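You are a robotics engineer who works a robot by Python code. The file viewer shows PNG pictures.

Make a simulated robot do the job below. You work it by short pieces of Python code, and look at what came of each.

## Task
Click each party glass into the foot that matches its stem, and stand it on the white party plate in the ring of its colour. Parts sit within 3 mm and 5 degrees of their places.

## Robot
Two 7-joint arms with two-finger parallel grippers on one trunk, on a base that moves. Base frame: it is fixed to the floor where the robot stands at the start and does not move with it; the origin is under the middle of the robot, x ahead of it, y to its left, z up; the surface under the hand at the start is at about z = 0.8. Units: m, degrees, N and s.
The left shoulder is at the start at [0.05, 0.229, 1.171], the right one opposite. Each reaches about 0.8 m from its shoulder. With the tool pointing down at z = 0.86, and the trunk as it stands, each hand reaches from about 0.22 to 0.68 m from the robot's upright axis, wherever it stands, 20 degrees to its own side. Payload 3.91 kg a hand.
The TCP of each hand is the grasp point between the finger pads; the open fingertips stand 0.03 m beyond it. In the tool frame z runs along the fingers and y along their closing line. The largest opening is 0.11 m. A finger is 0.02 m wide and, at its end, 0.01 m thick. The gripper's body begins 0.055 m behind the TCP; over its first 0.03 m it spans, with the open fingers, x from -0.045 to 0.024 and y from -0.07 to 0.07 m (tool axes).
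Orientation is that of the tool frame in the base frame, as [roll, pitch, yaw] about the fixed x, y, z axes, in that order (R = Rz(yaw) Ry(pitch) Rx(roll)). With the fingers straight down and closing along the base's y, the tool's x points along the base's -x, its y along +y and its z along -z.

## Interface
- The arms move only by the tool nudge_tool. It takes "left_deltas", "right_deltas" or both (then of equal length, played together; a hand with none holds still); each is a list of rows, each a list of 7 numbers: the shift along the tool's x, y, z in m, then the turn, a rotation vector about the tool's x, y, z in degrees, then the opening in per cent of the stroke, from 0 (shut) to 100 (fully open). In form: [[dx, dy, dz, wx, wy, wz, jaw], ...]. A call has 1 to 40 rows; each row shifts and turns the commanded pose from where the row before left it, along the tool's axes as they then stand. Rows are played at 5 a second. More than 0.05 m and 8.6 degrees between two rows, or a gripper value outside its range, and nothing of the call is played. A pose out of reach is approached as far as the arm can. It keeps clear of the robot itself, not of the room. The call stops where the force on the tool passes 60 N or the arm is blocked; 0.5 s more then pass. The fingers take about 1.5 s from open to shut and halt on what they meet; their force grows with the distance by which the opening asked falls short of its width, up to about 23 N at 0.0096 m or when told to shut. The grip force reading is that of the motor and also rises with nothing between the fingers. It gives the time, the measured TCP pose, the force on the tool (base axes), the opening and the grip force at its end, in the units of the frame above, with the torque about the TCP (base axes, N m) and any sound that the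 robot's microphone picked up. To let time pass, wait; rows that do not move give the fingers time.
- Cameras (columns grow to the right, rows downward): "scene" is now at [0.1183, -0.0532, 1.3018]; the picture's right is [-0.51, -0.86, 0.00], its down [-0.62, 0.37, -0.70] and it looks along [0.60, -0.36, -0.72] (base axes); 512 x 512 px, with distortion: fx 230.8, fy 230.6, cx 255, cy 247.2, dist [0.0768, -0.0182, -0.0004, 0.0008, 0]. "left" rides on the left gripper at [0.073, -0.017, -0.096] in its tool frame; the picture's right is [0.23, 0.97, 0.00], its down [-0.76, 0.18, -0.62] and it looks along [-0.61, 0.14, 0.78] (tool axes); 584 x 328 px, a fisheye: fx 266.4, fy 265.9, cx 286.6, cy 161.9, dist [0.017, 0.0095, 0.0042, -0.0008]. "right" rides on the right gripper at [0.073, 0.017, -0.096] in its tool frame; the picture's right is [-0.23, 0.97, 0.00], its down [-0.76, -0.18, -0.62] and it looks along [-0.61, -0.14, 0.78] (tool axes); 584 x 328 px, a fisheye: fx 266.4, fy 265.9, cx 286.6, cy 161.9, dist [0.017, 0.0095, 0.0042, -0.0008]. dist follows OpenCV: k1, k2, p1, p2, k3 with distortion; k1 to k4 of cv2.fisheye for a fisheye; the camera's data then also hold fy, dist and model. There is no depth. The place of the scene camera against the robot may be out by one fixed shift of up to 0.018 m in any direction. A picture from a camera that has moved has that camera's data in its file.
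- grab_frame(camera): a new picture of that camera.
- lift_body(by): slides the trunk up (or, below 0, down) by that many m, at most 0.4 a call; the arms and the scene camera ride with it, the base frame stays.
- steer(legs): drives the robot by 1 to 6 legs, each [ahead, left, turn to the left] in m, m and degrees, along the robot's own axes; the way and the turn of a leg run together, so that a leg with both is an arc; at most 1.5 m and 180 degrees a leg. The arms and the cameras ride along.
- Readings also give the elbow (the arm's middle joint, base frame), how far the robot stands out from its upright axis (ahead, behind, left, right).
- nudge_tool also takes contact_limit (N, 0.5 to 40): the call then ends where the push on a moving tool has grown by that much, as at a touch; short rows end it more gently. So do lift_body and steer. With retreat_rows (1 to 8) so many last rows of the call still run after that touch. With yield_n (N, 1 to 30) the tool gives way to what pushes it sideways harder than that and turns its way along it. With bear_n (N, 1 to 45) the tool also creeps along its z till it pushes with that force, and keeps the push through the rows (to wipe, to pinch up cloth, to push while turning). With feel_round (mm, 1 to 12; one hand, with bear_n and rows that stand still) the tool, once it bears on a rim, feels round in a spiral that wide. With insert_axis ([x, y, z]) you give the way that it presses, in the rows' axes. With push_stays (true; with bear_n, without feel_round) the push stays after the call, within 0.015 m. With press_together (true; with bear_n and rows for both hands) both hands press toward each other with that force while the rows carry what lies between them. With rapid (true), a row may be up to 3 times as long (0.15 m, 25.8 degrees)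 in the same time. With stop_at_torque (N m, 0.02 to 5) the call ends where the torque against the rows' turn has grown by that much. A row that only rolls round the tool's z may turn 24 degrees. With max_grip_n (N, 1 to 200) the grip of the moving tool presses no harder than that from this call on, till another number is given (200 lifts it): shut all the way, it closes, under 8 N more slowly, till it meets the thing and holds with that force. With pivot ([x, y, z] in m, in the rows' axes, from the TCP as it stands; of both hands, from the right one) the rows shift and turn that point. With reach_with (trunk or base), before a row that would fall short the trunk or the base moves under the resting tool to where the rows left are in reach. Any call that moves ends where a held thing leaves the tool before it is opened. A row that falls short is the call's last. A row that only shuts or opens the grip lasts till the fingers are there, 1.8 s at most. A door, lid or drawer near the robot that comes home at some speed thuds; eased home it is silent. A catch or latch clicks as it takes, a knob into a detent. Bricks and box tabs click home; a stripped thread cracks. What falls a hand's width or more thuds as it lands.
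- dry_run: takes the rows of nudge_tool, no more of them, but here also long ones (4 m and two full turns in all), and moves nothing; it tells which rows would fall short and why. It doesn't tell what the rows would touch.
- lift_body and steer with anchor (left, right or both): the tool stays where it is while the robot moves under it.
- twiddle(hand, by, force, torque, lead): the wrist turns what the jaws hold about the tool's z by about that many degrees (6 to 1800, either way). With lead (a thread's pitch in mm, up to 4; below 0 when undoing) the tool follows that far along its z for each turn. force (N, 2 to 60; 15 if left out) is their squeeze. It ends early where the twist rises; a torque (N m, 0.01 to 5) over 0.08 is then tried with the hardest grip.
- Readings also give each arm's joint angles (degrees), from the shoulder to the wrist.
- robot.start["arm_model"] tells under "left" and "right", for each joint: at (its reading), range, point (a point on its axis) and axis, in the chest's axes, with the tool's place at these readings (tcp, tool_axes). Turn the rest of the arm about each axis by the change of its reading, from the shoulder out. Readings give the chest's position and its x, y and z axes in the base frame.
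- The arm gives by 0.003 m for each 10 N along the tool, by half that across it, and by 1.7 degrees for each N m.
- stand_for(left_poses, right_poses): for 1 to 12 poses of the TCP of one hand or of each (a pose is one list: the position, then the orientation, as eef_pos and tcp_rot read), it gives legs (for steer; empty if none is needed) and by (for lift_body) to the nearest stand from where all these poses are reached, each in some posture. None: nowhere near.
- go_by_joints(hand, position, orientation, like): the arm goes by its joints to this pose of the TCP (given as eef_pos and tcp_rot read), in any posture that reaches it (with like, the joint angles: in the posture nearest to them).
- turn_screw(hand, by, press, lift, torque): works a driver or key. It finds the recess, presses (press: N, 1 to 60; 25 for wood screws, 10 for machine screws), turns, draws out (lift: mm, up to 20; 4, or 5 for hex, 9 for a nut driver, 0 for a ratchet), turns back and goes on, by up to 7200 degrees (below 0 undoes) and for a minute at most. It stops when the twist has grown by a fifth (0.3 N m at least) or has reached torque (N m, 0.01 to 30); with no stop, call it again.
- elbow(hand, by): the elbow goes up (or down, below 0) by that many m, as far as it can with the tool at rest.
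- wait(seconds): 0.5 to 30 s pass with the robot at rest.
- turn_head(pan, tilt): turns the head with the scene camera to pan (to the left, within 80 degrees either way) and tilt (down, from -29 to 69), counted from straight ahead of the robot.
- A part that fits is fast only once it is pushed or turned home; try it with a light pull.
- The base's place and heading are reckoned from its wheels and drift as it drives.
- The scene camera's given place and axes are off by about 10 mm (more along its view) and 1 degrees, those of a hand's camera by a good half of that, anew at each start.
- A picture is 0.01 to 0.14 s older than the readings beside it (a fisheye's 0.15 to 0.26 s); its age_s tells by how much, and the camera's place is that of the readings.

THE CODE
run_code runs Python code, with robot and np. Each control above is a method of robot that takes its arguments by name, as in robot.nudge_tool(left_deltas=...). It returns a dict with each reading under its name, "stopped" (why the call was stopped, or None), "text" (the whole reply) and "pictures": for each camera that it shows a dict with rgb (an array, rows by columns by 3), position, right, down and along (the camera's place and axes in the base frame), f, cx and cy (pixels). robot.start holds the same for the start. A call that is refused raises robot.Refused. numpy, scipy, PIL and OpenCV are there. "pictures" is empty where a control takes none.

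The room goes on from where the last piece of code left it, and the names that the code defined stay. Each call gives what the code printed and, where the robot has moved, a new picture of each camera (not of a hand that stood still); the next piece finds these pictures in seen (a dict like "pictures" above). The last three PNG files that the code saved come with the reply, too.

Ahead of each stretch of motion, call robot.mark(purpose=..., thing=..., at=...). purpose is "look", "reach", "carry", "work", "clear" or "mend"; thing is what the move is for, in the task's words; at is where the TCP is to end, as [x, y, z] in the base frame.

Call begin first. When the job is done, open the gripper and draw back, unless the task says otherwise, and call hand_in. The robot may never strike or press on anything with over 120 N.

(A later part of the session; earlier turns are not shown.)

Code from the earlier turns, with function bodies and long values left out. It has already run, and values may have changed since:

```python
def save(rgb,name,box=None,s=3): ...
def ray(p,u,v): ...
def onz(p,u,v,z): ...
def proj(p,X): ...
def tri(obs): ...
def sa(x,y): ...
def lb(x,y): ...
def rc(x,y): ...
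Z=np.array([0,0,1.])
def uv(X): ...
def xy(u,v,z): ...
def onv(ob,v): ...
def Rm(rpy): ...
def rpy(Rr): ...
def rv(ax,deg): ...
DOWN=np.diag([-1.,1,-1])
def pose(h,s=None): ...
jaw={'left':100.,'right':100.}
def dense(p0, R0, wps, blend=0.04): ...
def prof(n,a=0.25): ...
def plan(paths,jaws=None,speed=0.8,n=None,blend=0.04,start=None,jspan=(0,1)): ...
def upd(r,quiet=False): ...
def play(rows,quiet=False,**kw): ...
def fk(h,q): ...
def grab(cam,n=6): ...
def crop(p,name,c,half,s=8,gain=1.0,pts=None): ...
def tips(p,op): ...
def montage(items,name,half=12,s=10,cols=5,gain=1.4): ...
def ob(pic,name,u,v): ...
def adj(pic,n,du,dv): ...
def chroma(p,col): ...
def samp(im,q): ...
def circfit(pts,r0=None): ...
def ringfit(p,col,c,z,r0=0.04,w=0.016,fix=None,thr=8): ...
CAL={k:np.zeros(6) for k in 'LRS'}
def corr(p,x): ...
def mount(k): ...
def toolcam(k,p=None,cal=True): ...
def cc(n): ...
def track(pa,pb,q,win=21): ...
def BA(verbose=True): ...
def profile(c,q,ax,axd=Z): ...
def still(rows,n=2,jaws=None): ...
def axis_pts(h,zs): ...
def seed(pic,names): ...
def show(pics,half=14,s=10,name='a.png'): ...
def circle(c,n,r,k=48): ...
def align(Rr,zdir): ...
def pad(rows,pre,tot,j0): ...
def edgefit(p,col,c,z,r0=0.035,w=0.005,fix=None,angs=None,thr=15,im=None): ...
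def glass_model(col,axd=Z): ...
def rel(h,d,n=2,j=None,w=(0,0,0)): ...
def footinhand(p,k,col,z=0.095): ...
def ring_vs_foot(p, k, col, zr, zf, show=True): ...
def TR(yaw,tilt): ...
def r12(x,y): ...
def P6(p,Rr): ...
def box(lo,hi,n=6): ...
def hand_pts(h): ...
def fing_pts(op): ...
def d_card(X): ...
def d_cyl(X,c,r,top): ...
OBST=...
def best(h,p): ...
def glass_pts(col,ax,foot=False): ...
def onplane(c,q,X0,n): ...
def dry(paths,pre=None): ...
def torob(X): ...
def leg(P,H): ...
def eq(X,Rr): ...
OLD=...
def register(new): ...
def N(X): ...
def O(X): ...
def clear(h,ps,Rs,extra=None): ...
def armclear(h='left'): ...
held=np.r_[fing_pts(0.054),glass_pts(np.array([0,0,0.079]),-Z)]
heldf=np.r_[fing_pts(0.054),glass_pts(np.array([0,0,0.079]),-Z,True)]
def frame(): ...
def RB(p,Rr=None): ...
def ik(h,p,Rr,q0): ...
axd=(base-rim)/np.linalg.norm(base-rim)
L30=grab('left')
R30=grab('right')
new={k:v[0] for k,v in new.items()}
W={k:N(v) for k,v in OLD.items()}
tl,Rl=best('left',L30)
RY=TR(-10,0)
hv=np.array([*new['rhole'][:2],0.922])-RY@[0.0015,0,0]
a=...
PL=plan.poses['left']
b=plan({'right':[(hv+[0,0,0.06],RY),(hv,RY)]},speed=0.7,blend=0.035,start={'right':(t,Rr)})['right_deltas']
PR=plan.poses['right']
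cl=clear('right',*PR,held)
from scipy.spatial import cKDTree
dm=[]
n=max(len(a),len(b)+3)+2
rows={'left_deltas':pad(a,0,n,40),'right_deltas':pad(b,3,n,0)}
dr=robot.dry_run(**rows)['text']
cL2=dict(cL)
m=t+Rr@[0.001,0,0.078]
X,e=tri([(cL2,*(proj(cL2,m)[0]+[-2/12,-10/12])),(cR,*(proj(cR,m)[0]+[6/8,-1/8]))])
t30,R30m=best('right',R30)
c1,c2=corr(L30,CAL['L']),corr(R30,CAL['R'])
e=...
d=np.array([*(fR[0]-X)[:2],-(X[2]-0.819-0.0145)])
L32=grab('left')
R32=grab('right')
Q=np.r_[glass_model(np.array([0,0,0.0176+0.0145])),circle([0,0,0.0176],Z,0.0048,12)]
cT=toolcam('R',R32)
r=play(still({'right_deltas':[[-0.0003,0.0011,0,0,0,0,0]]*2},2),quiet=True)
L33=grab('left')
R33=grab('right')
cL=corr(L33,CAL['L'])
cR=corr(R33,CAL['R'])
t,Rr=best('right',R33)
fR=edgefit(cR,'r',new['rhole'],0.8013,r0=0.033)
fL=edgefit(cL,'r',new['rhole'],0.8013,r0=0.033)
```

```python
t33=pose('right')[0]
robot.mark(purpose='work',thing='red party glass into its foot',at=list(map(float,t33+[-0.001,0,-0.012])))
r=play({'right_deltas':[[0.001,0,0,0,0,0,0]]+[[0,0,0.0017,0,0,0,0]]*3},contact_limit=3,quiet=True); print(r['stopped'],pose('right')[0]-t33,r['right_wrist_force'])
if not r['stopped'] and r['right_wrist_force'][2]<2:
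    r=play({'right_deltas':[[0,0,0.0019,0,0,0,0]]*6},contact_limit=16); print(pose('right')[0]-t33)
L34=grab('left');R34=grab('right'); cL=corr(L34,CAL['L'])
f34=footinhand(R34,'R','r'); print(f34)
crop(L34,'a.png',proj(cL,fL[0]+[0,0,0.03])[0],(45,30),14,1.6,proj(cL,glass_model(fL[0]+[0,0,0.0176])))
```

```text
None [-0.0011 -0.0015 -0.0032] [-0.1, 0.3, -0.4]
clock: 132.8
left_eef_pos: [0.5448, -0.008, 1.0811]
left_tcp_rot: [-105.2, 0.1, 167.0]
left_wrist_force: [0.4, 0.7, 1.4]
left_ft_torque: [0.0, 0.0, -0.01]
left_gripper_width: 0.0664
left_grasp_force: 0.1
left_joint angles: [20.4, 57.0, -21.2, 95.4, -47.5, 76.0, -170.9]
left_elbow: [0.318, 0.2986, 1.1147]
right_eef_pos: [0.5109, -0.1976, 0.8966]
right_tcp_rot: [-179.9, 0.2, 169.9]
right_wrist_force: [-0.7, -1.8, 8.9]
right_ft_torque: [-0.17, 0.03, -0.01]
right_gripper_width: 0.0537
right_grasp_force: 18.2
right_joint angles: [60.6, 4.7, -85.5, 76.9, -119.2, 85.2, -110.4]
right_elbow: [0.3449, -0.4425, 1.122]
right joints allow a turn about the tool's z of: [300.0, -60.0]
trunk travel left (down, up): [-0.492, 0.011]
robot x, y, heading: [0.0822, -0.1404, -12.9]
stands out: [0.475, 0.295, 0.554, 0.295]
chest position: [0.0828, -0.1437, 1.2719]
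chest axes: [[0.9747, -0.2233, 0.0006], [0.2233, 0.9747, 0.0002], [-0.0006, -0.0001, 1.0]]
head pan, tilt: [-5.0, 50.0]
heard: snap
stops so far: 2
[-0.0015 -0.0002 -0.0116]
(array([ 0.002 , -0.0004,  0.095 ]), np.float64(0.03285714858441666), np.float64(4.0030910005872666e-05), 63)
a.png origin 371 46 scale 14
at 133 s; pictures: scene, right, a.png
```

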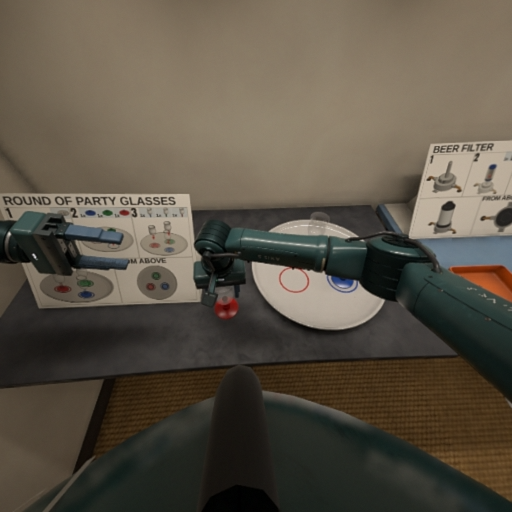

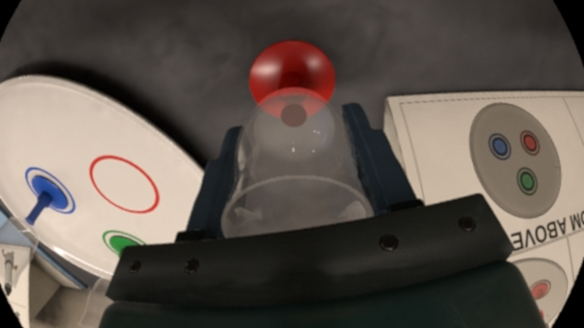

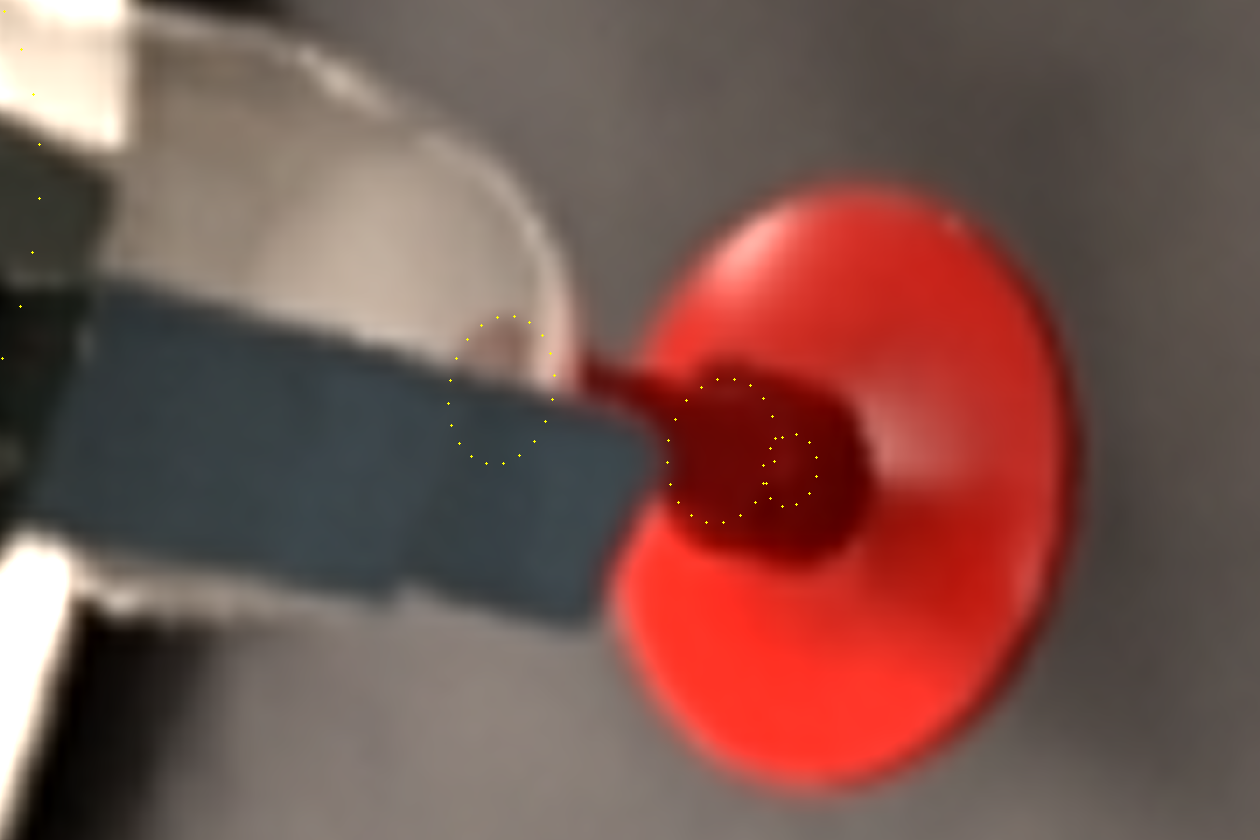

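```python
t=pose('right')[0]
robot.mark(purpose='work',thing='red party glass (light pull)',at=list(map(float,t+[0,0,0.022])))
r=play(still(rel('right',[0,0,0.026],3),1),quiet=True); print(r['right_eef_pos'],r['right_wrist_force'],r.get('heard'))
R35=grab('right',3); f35=footinhand(R35,'R','r'); print(f35)
rr=ringfit(corr(R33,CAL['R']),'r',W['rring'],0.8048,r0=0.043,w=0.012); print(rr,W['rring'])
OBST.pop('rfoot',None)
if abs(f34[1]-f35[1])<0.0004:
    t,Rr=best('right',R35); RY=TR(-22,0); hv=np.array([*W['rring'][:2],0.913])-RY@[f35[0][0],f35[0][1],0]
    rows=plan({'right':[([t[0],t[1]-0.01,0.958],Rr),([hv[0],hv[1]+0.01,0.958],RY),(hv,RY)]},speed=0.6,blend=0.03,start={'right':(t,Rr)})
    cl=clear('right',*plan.poses['right'],heldf); dr=robot.dry_run(**rows)['text']; print(cl,dr)
    if 'every row' in dr and min(cl[k] for k in('card','blue','green'))>0.02:
        robot.mark(purpose='carry',thing='red party glass',at=list(map(float,hv)))
        r=play(still(rows,2))
        R36=grab('right'); t,Rr=best('right',R36); print(t,hv)
        o=ring_vs_foot(R36,'R','r',t[2]-0.8052,0.0955)
```

```text
[0.5101, -0.1985, 0.9185] [-0.2, -0.4, -0.1] None
(array([ 0.002 , -0.0004,  0.095 ]), np.float64(0.03285324260957114), np.float64(6.760853486615509e-05), 63)
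(array([ 0.5365, -0.4158,  0.8048]), np.float64(0.04352580799299079), np.float64(6.990552475030429e-05), 90) [ 0.5374 -0.4164  0.8044]
{'card': 0.042, 'wall': 0.281, 'table': 0.015, 'blue': 0.054, 'plate': 0.0, 'green': 0.065} every row is in reach
clock: 136.9
left_eef_pos: [0.5453, -0.008, 1.0809]
left_tcp_rot: [-105.2, 0.1, 167.0]
left_wrist_force: [-0.4, 0.6, -0.1]
left_mean force: [-0.02, 0.33, -0.21]
left_ft_torque: [-0.01, 0.01, -0.02]
left_gripper_width: 0.0664
left_grasp_force: 0.1
left_joint angles: [20.5, 57.1, -21.2, 95.5, -47.4, 76.0, -170.7]
left_elbow: [0.3146, 0.3007, 1.114]
right_eef_pos: [0.5402, -0.4165, 0.9118]
right_tcp_rot: [-179.9, 0.0, 158.3]
right_wrist_force: [-0.9, 0.3, -0.5]
right_mean force: [-0.57, -0.21, 0.07]
right_ft_torque: [-0.02, 0.0, 0.03]
right_gripper_width: 0.0537
right_grasp_force: 18.6
right_joint angles: [62.5, 31.2, -78.5, 80.5, -112.5, 83.0, -123.0]
right_elbow: [0.2889, -0.5733, 1.147]
right joints allow a turn about the tool's z of: [320.0, -50.0]
trunk travel left (down, up): [-0.492, 0.011]
robot x, y, heading: [0.0822, -0.1404, -12.9]
stands out: [0.556, 0.295, 0.554, 0.442]
chest position: [0.0828, -0.1437, 1.2706]
chest axes: [[0.9748, -0.2233, 0.0], [0.2233, 0.9748, 0.0], [0.0, 0.0, 1.0]]
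head pan, tilt: [-5.0, 50.0]
stops so far: 2
[ 0.5412 -0.4165  0.9124] [ 0.5394 -0.4168  0.913 ]
ring outer (array([ 0.0042, -0.001 ,  0.1072]), np.float64(0.045376946967112225), np.float64(4.255817071577295e-05), 61)
foot (array([ 0.002 , -0.0003,  0.0955]), np.float64(0.032615580634805304), np.float64(7.38636646344451e-05), 50)
ring inner (array([ 0.0041, -0.001 ,  0.1072]), np.float64(0.040844399337007495), np.float64(3.0636263754858784e-05), 61)
a.png origin 222 15 scale 6
at 137 s; pictures: scene, right, a.png
```

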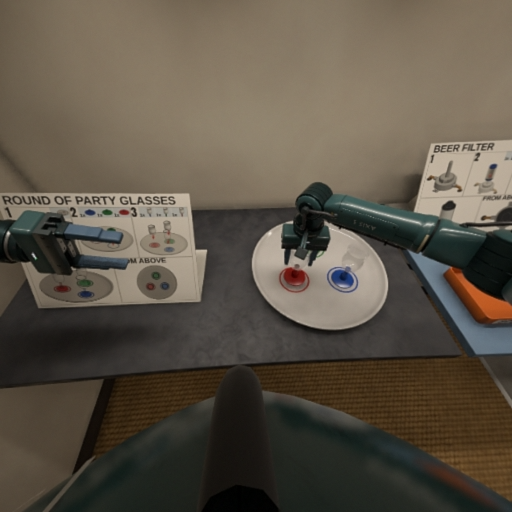

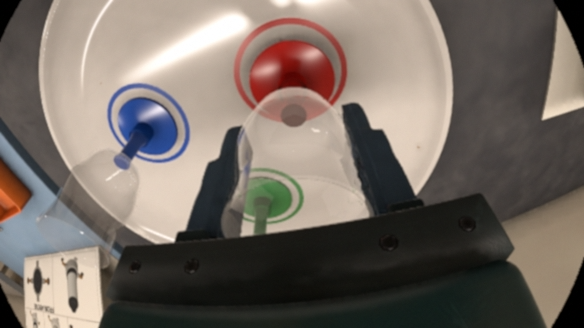

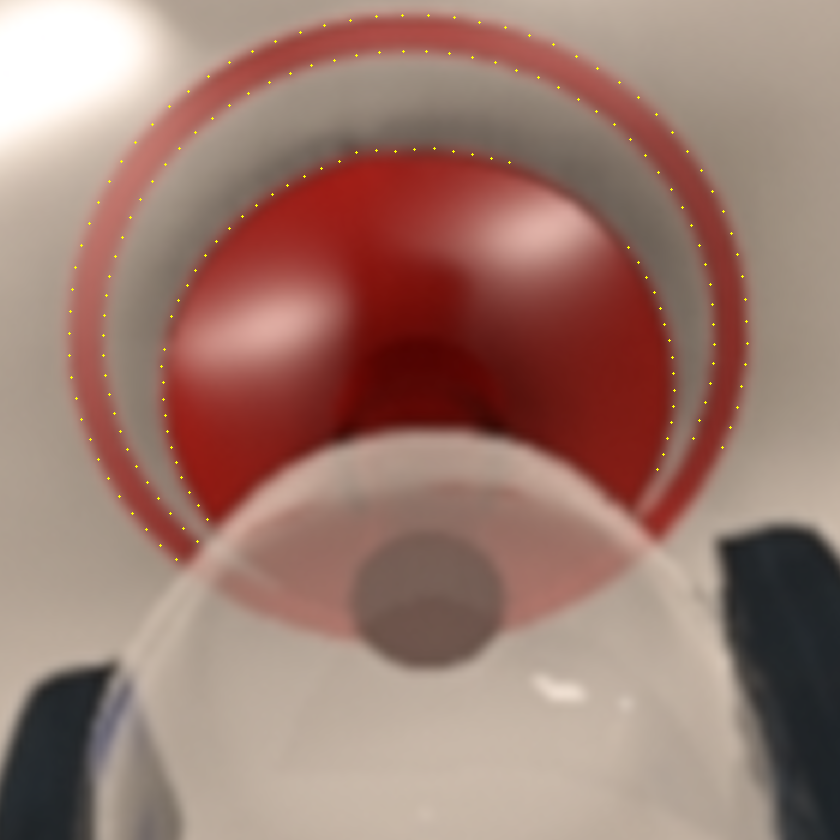

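```python
t36,Rr=pose('right')
robot.mark(purpose='carry',thing='red party glass',at=list(map(float,t36+Rr@[0.0018,-0.0007,0.010])))
rows={'right_deltas':[[0.0009,-0.00035,0.0028,0,0,0,0]]*2+[[0,0,0.0015,0,0,0,0]]*8}
r=play(rows,contact_limit=2.5,quiet=True); print(r['stopped'],pose('right')[0]-t36,r['right_eef_pos'],r['right_wrist_force'])
R37=grab('right')
o=ring_vs_foot(R37,'R','r',0.097,0.0955)
```

```text
stopped in row 8 (right hand): the force on the tool changed by as much as was asked; the commanded pose now lies on the row's line, as far along as the tool got [ 0.0002  0.0001 -0.0085] [0.5404, -0.4164, 0.9033] [0.3, 1.1, 0.2]
ring outer (array([ 0.0039, -0.0014,  0.097 ]), np.float64(0.045494178715149505), np.float64(4.879023375776309e-05), 61)
foot (array([ 0.002 , -0.0003,  0.0955]), np.float64(0.03266305952500515), np.float64(0.00010204883901756764), 54)
ring inner (array([ 0.0038, -0.0013,  0.097 ]), np.float64(0.04095301500269959), np.float64(3.3549356274260866e-05), 61)
a.png origin 222 15 scale 6
at 139 s; pictures: scene, right, a.png
```

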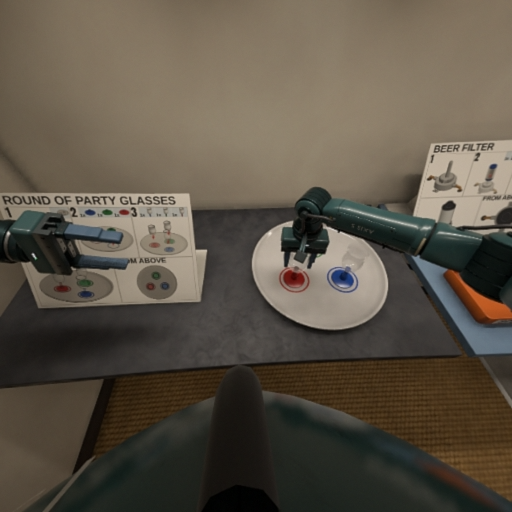

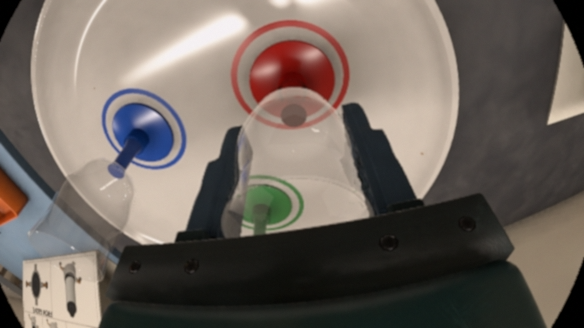

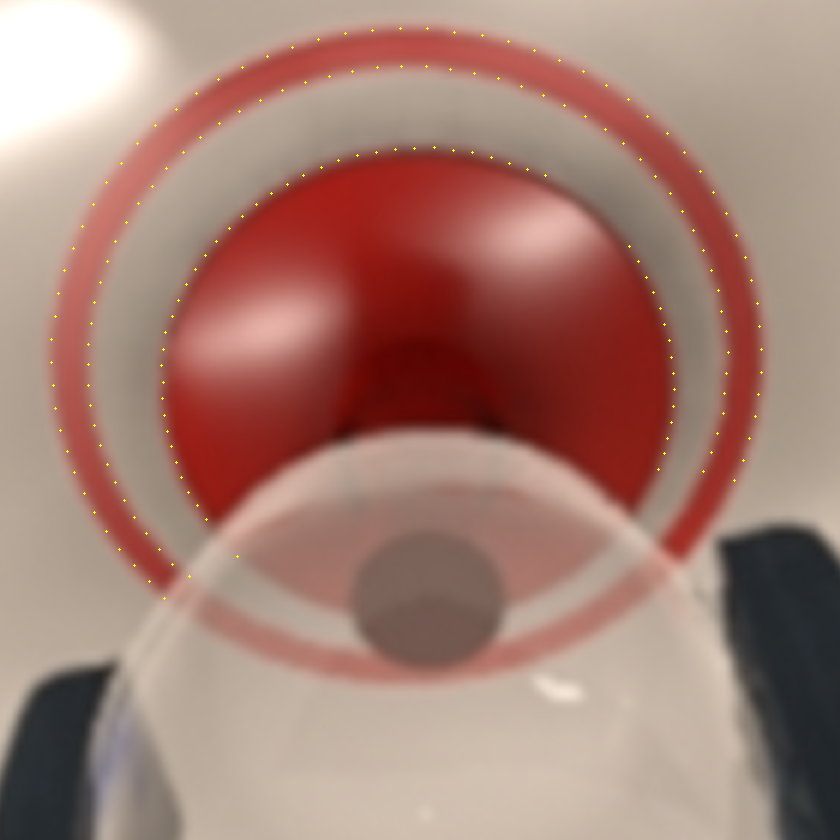

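```python
t37,Rr=pose('right')
robot.mark(purpose='carry',thing='red party glass',at=list(map(float,t37+Rr@[0.0016,-0.001,0])))
r=play(still({'right_deltas':[[0.0008,-0.0005,0,0,0,0,0]]*2},2),quiet=True); print(r['stopped'],pose('right')[0]-t37,r['right_eef_pos'],r['right_mean force'],r['right_ft_torque'])
R38=grab('right')
o=ring_vs_foot(R38,'R','r',0.097,0.0955)
```

```text
None [-0.0038 -0.0001  0.    ] [0.5366, -0.4165, 0.9033] [-0.27, 0.18, -0.15] [0.0, 0.01, -0.01]
ring outer (array([0.0021, 0.0006, 0.097 ]), np.float64(0.04548307630399863), np.float64(5.0335640020840455e-05), 61)
foot (array([ 0.002 , -0.0003,  0.0955]), np.float64(0.03267181061773274), np.float64(0.00011146575307227624), 55)
ring inner (array([0.0019, 0.0006, 0.097 ]), np.float64(0.0409497619123686), np.float64(5.687007604179492e-05), 60)
a.png origin 222 15 scale 6
at 140 s; pictures: scene, a.png
```

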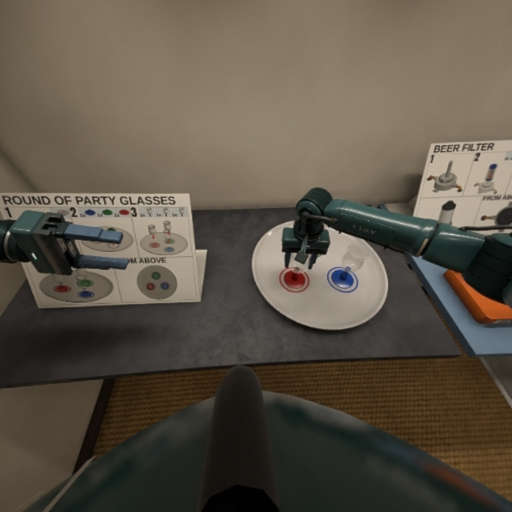

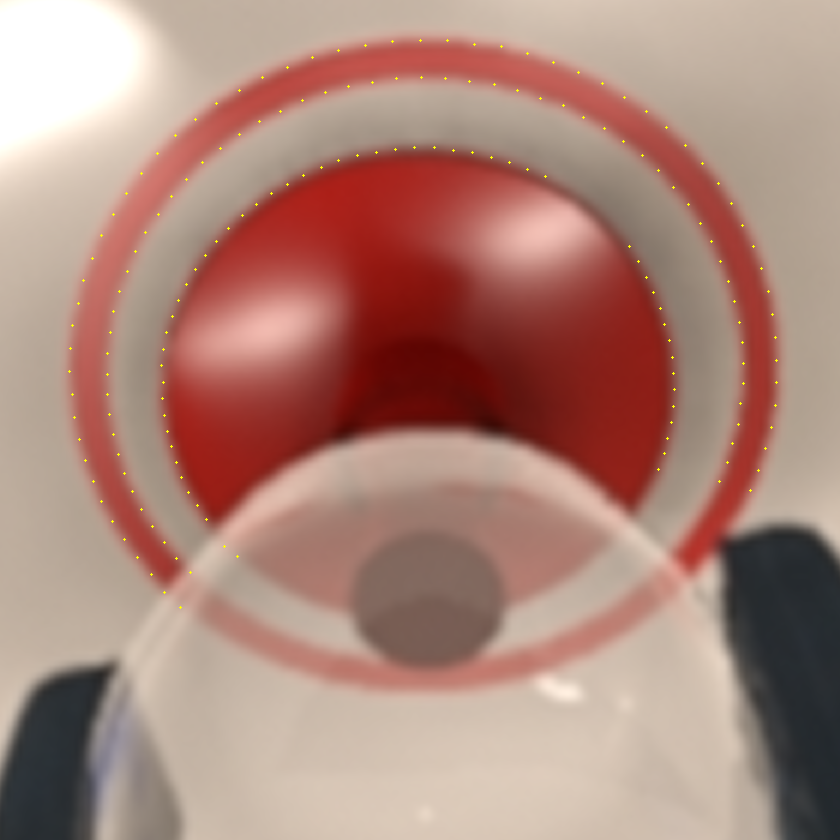

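```python
t,Rr=best('right',R38); end=np.array([0.47,-0.47,1.12])
jaw['right']=75
rows=plan({'right':[(t+[0,0,0.12],Rr),(end,Rr)]},{'right':100},speed=0.5,blend=0.025,start={'right':(t,Rr)}); jaw['right']=0
dr=robot.dry_run(**rows)['text']; print(dr)
if 'every row' in dr:
    robot.mark(purpose='clear',thing='red party glass',at=list(map(float,end)))
    rows['right_deltas']=[[0,0,0,0,0,0,75]]+rows['right_deltas']
    r=play(still(rows,2))
    R39=grab('right',10);S39=grab('scene',10);L39=grab('left',10)
    crop(R39,'a.png',(290,130),(150,120),4,1.1); crop(S39,'b.png',(320,265),(80,70),7,1.3); crop(L39,'c.png',(325,75),(75,75),6,1.1)
```

```text
every row is in reach
clock: 143.9
left_eef_pos: [0.5453, -0.0079, 1.0808]
left_tcp_rot: [-105.2, 0.1, 167.0]
left_wrist_force: [0.0, 0.2, -0.8]
left_mean force: [-0.01, -0.14, 0.46]
left_ft_torque: [0.05, -0.01, -0.01]
left_gripper_width: 0.0664
left_grasp_force: 0.1
left_joint angles: [20.4, 57.0, -21.2, 95.5, -47.5, 76.0, -170.8]
left_elbow: [0.3146, 0.3007, 1.114]
right_eef_pos: [0.4713, -0.469, 1.1203]
right_tcp_rot: [-179.9, -0.1, 158.3]
right_wrist_force: [-0.6, -0.7, 0.5]
right_mean force: [0.01, 0.31, -0.21]
right_ft_torque: [-0.02, 0.02, -0.03]
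right_gripper_width: 0.1078
right_grasp_force: 0.2
right_joint angles: [79.0, 49.4, -68.7, 104.8, -93.7, 104.4, -117.6]
right_elbow: [0.2412, -0.6418, 1.2391]
right joints allow a turn about the tool's z of: [290.0, -50.0]
trunk travel left (down, up): [-0.491, 0.012]
robot x, y, heading: [0.0822, -0.1404, -12.9]
stands out: [0.5, 0.295, 0.554, 0.522]
chest position: [0.0828, -0.1437, 1.2711]
chest axes: [[0.9748, -0.2233, -0.0001], [0.2233, 0.9748, 0.0], [0.0, 0.0, 1.0]]
head pan, tilt: [-5.0, 50.0]
stops so far: 2
a.png origin 140 10 scale 4
b.png origin 240 195 scale 7
c.png origin 250 0 scale 6
at 144 s; pictures: scene, right, a.png, b.png, c.png
```

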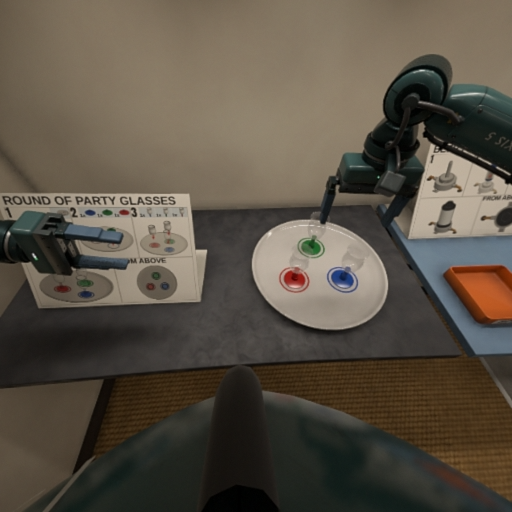

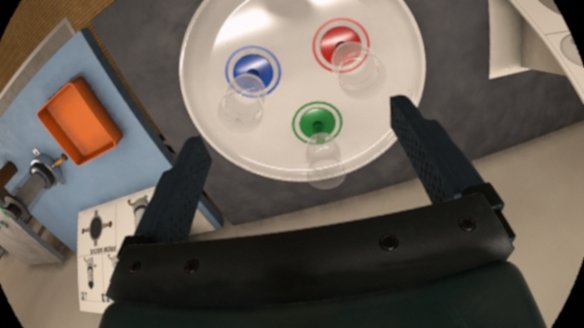

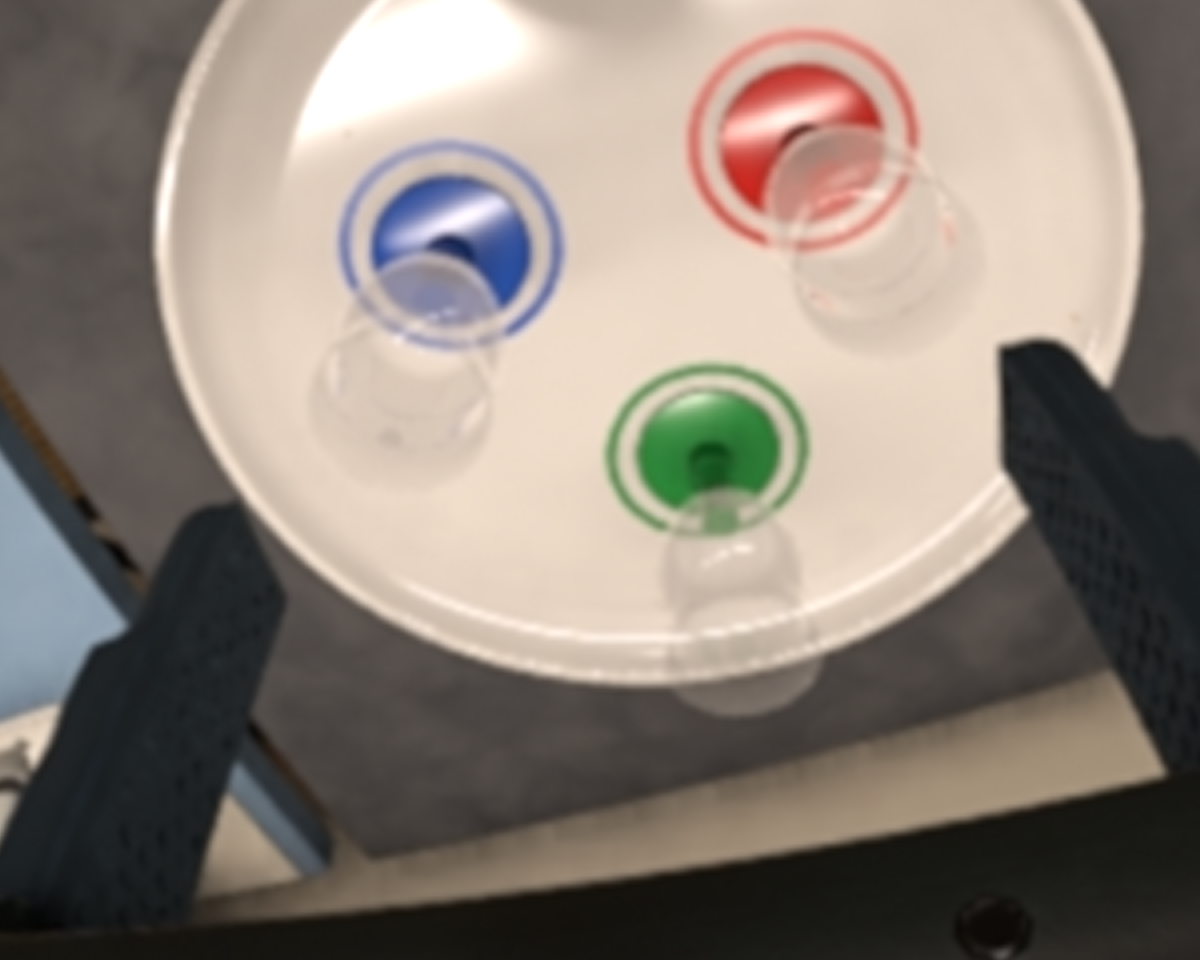

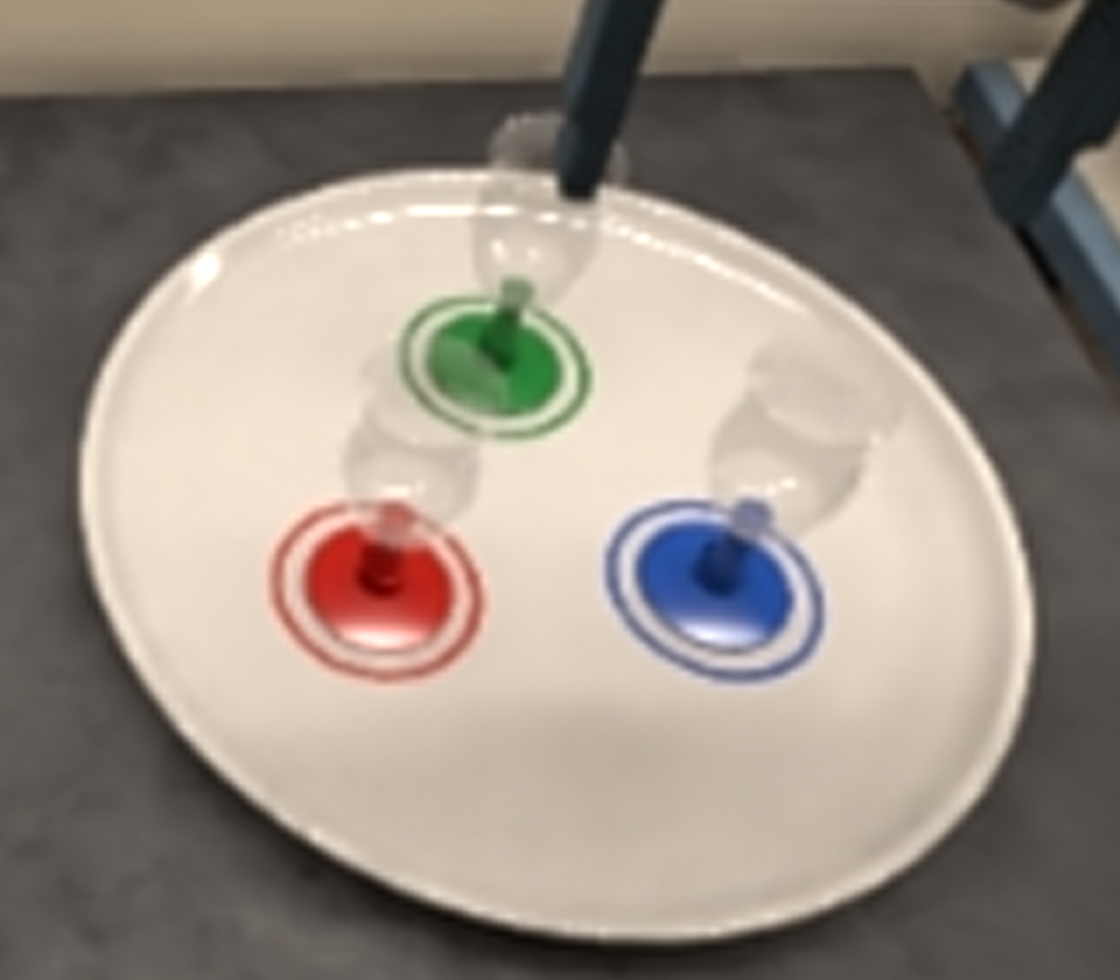

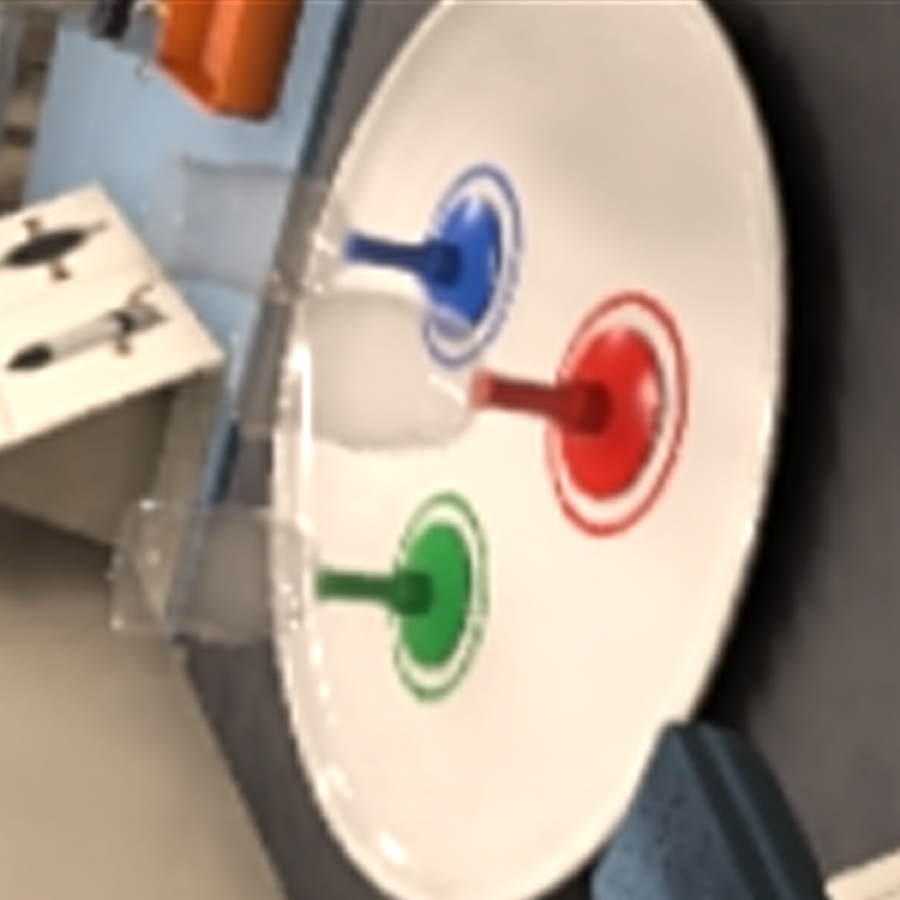

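```python
for p,k,nm,cen,hf,s in ((R39,'R','a.png',(300,105),(100,95),6),(L39,'L','b.png',(318,70),(60,55),9)):
    c=corr(p,CAL[k]); Q=[]
    for col in 'rgb':
        im=-p['rgbf'][...,{'r':1,'g':0,'b':0}[col]].astype(np.float32).copy()
        a=edgefit(c,col,W[col+'ring'],0.8052,r0=0.0465,w=0.0045,im=im,thr=-100)
        f=edgefit(c,col,a[0],0.8067,r0=0.033,w=0.005,im=im,thr=40)
        print(k,col,'offset mm',((f[0]-a[0])[:2]*1000).round(1),round(a[1],4),round(f[1],4))
        Q.append(glass_model(np.array([*a[0][:2],0.8245]))[np.r_[0:40,52:88]])
    crop(p,nm,cen,hf,s,0.95,proj(c,np.concatenate(Q)))
print('card corner',proj(corr(S39,CAL['S']),W['CTR']))
```

```text
R r offset mm [-0.2 -0.9] 0.0456 0.0327
R g offset mm [-1.3  1. ] 0.0458 0.0325
R b offset mm [ 1.  -0.3] 0.0457 0.0326
a.png origin 200 10 scale 6
L r offset mm [-0.2  0.7] 0.0462 0.0333
L g offset mm [-1.   2.5] 0.0469 0.0329
L b offset mm [1.4 1.2] 0.047 0.0332
b.png origin 258 15 scale 9
card corner [[190.0123 192.8703]]
at 144 s; pictures: a.png, b.png
```

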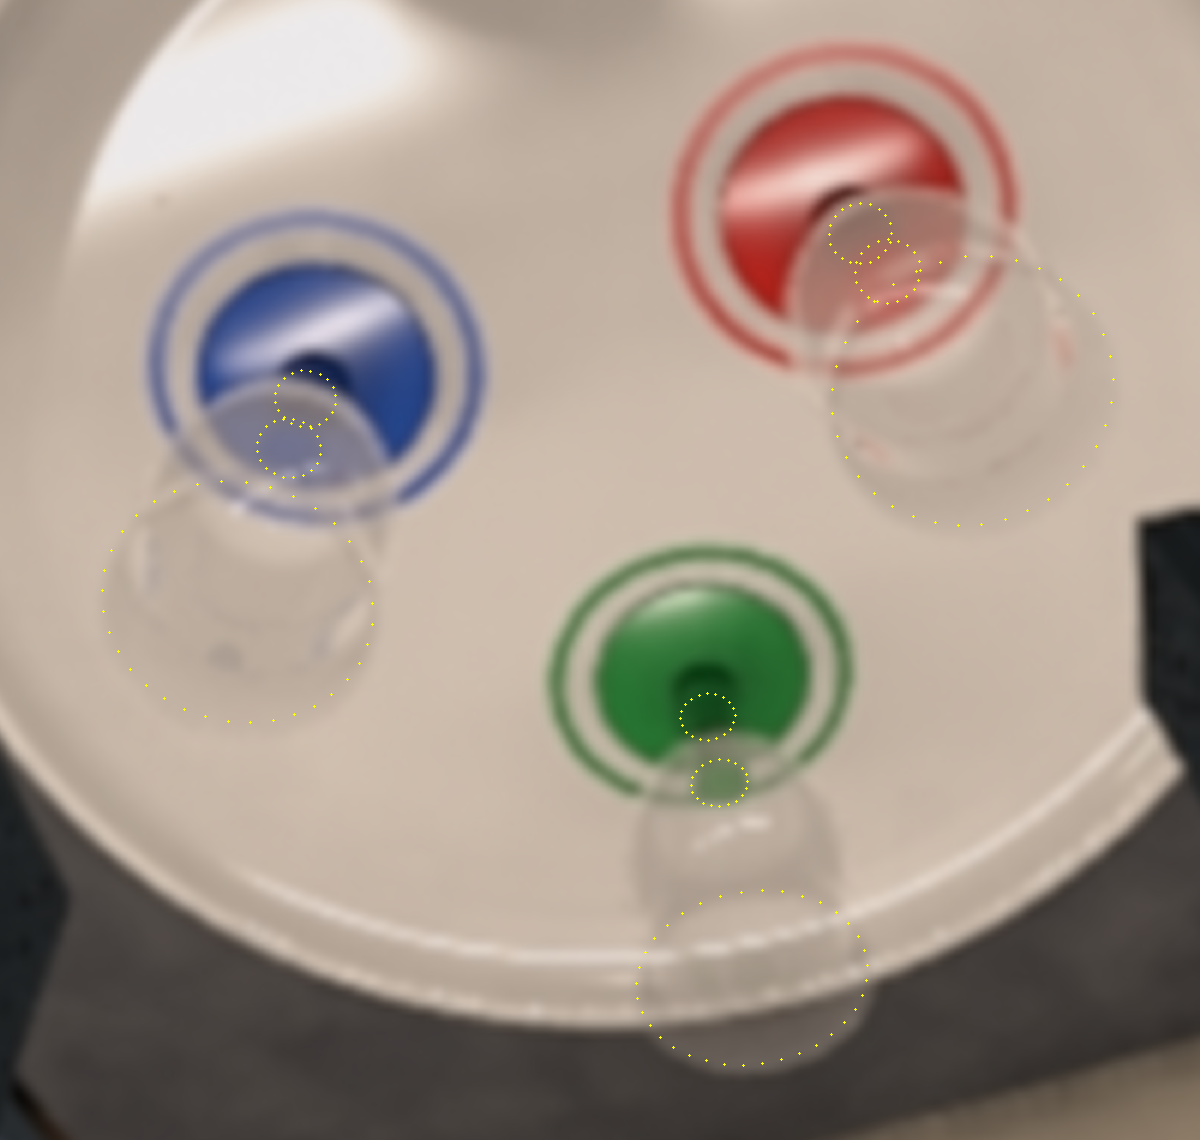

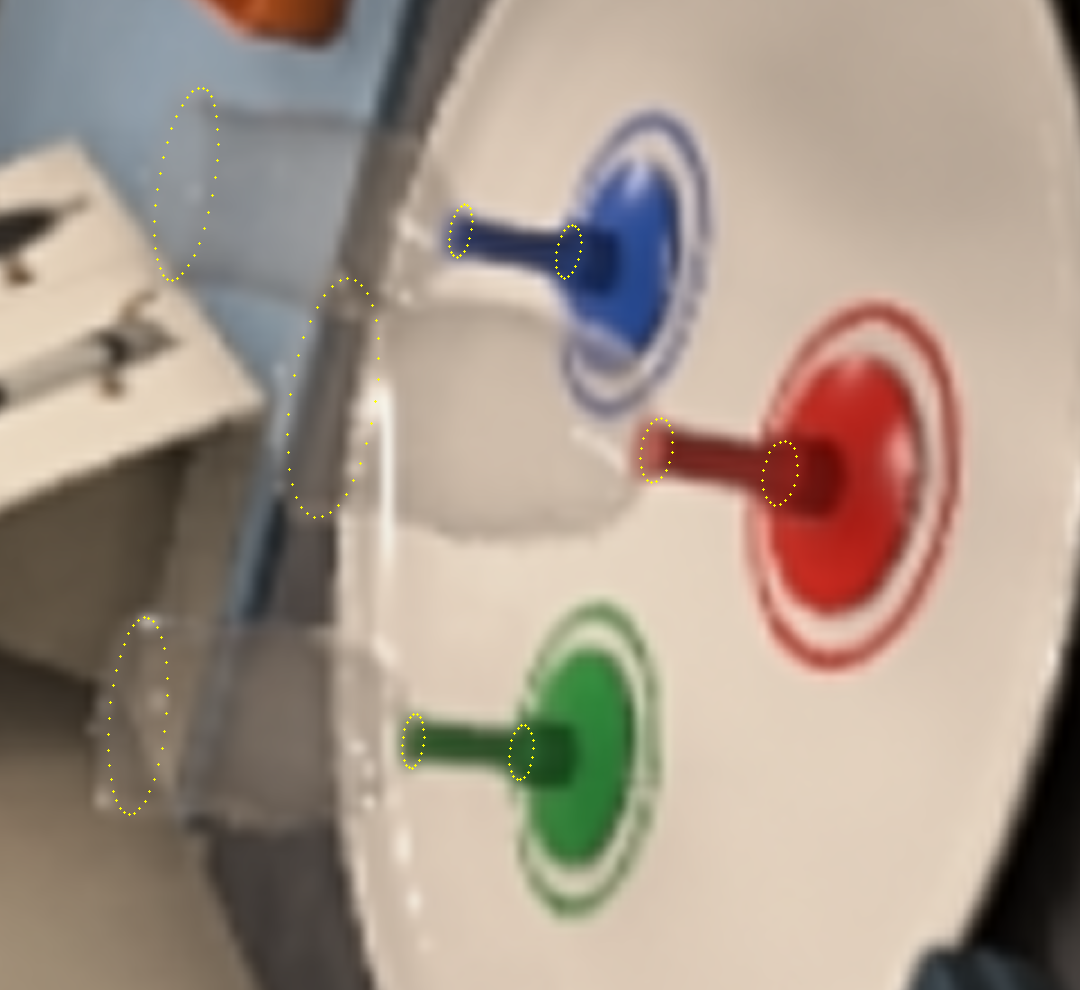

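Request:
hand_in()

```text
Handed in.
```

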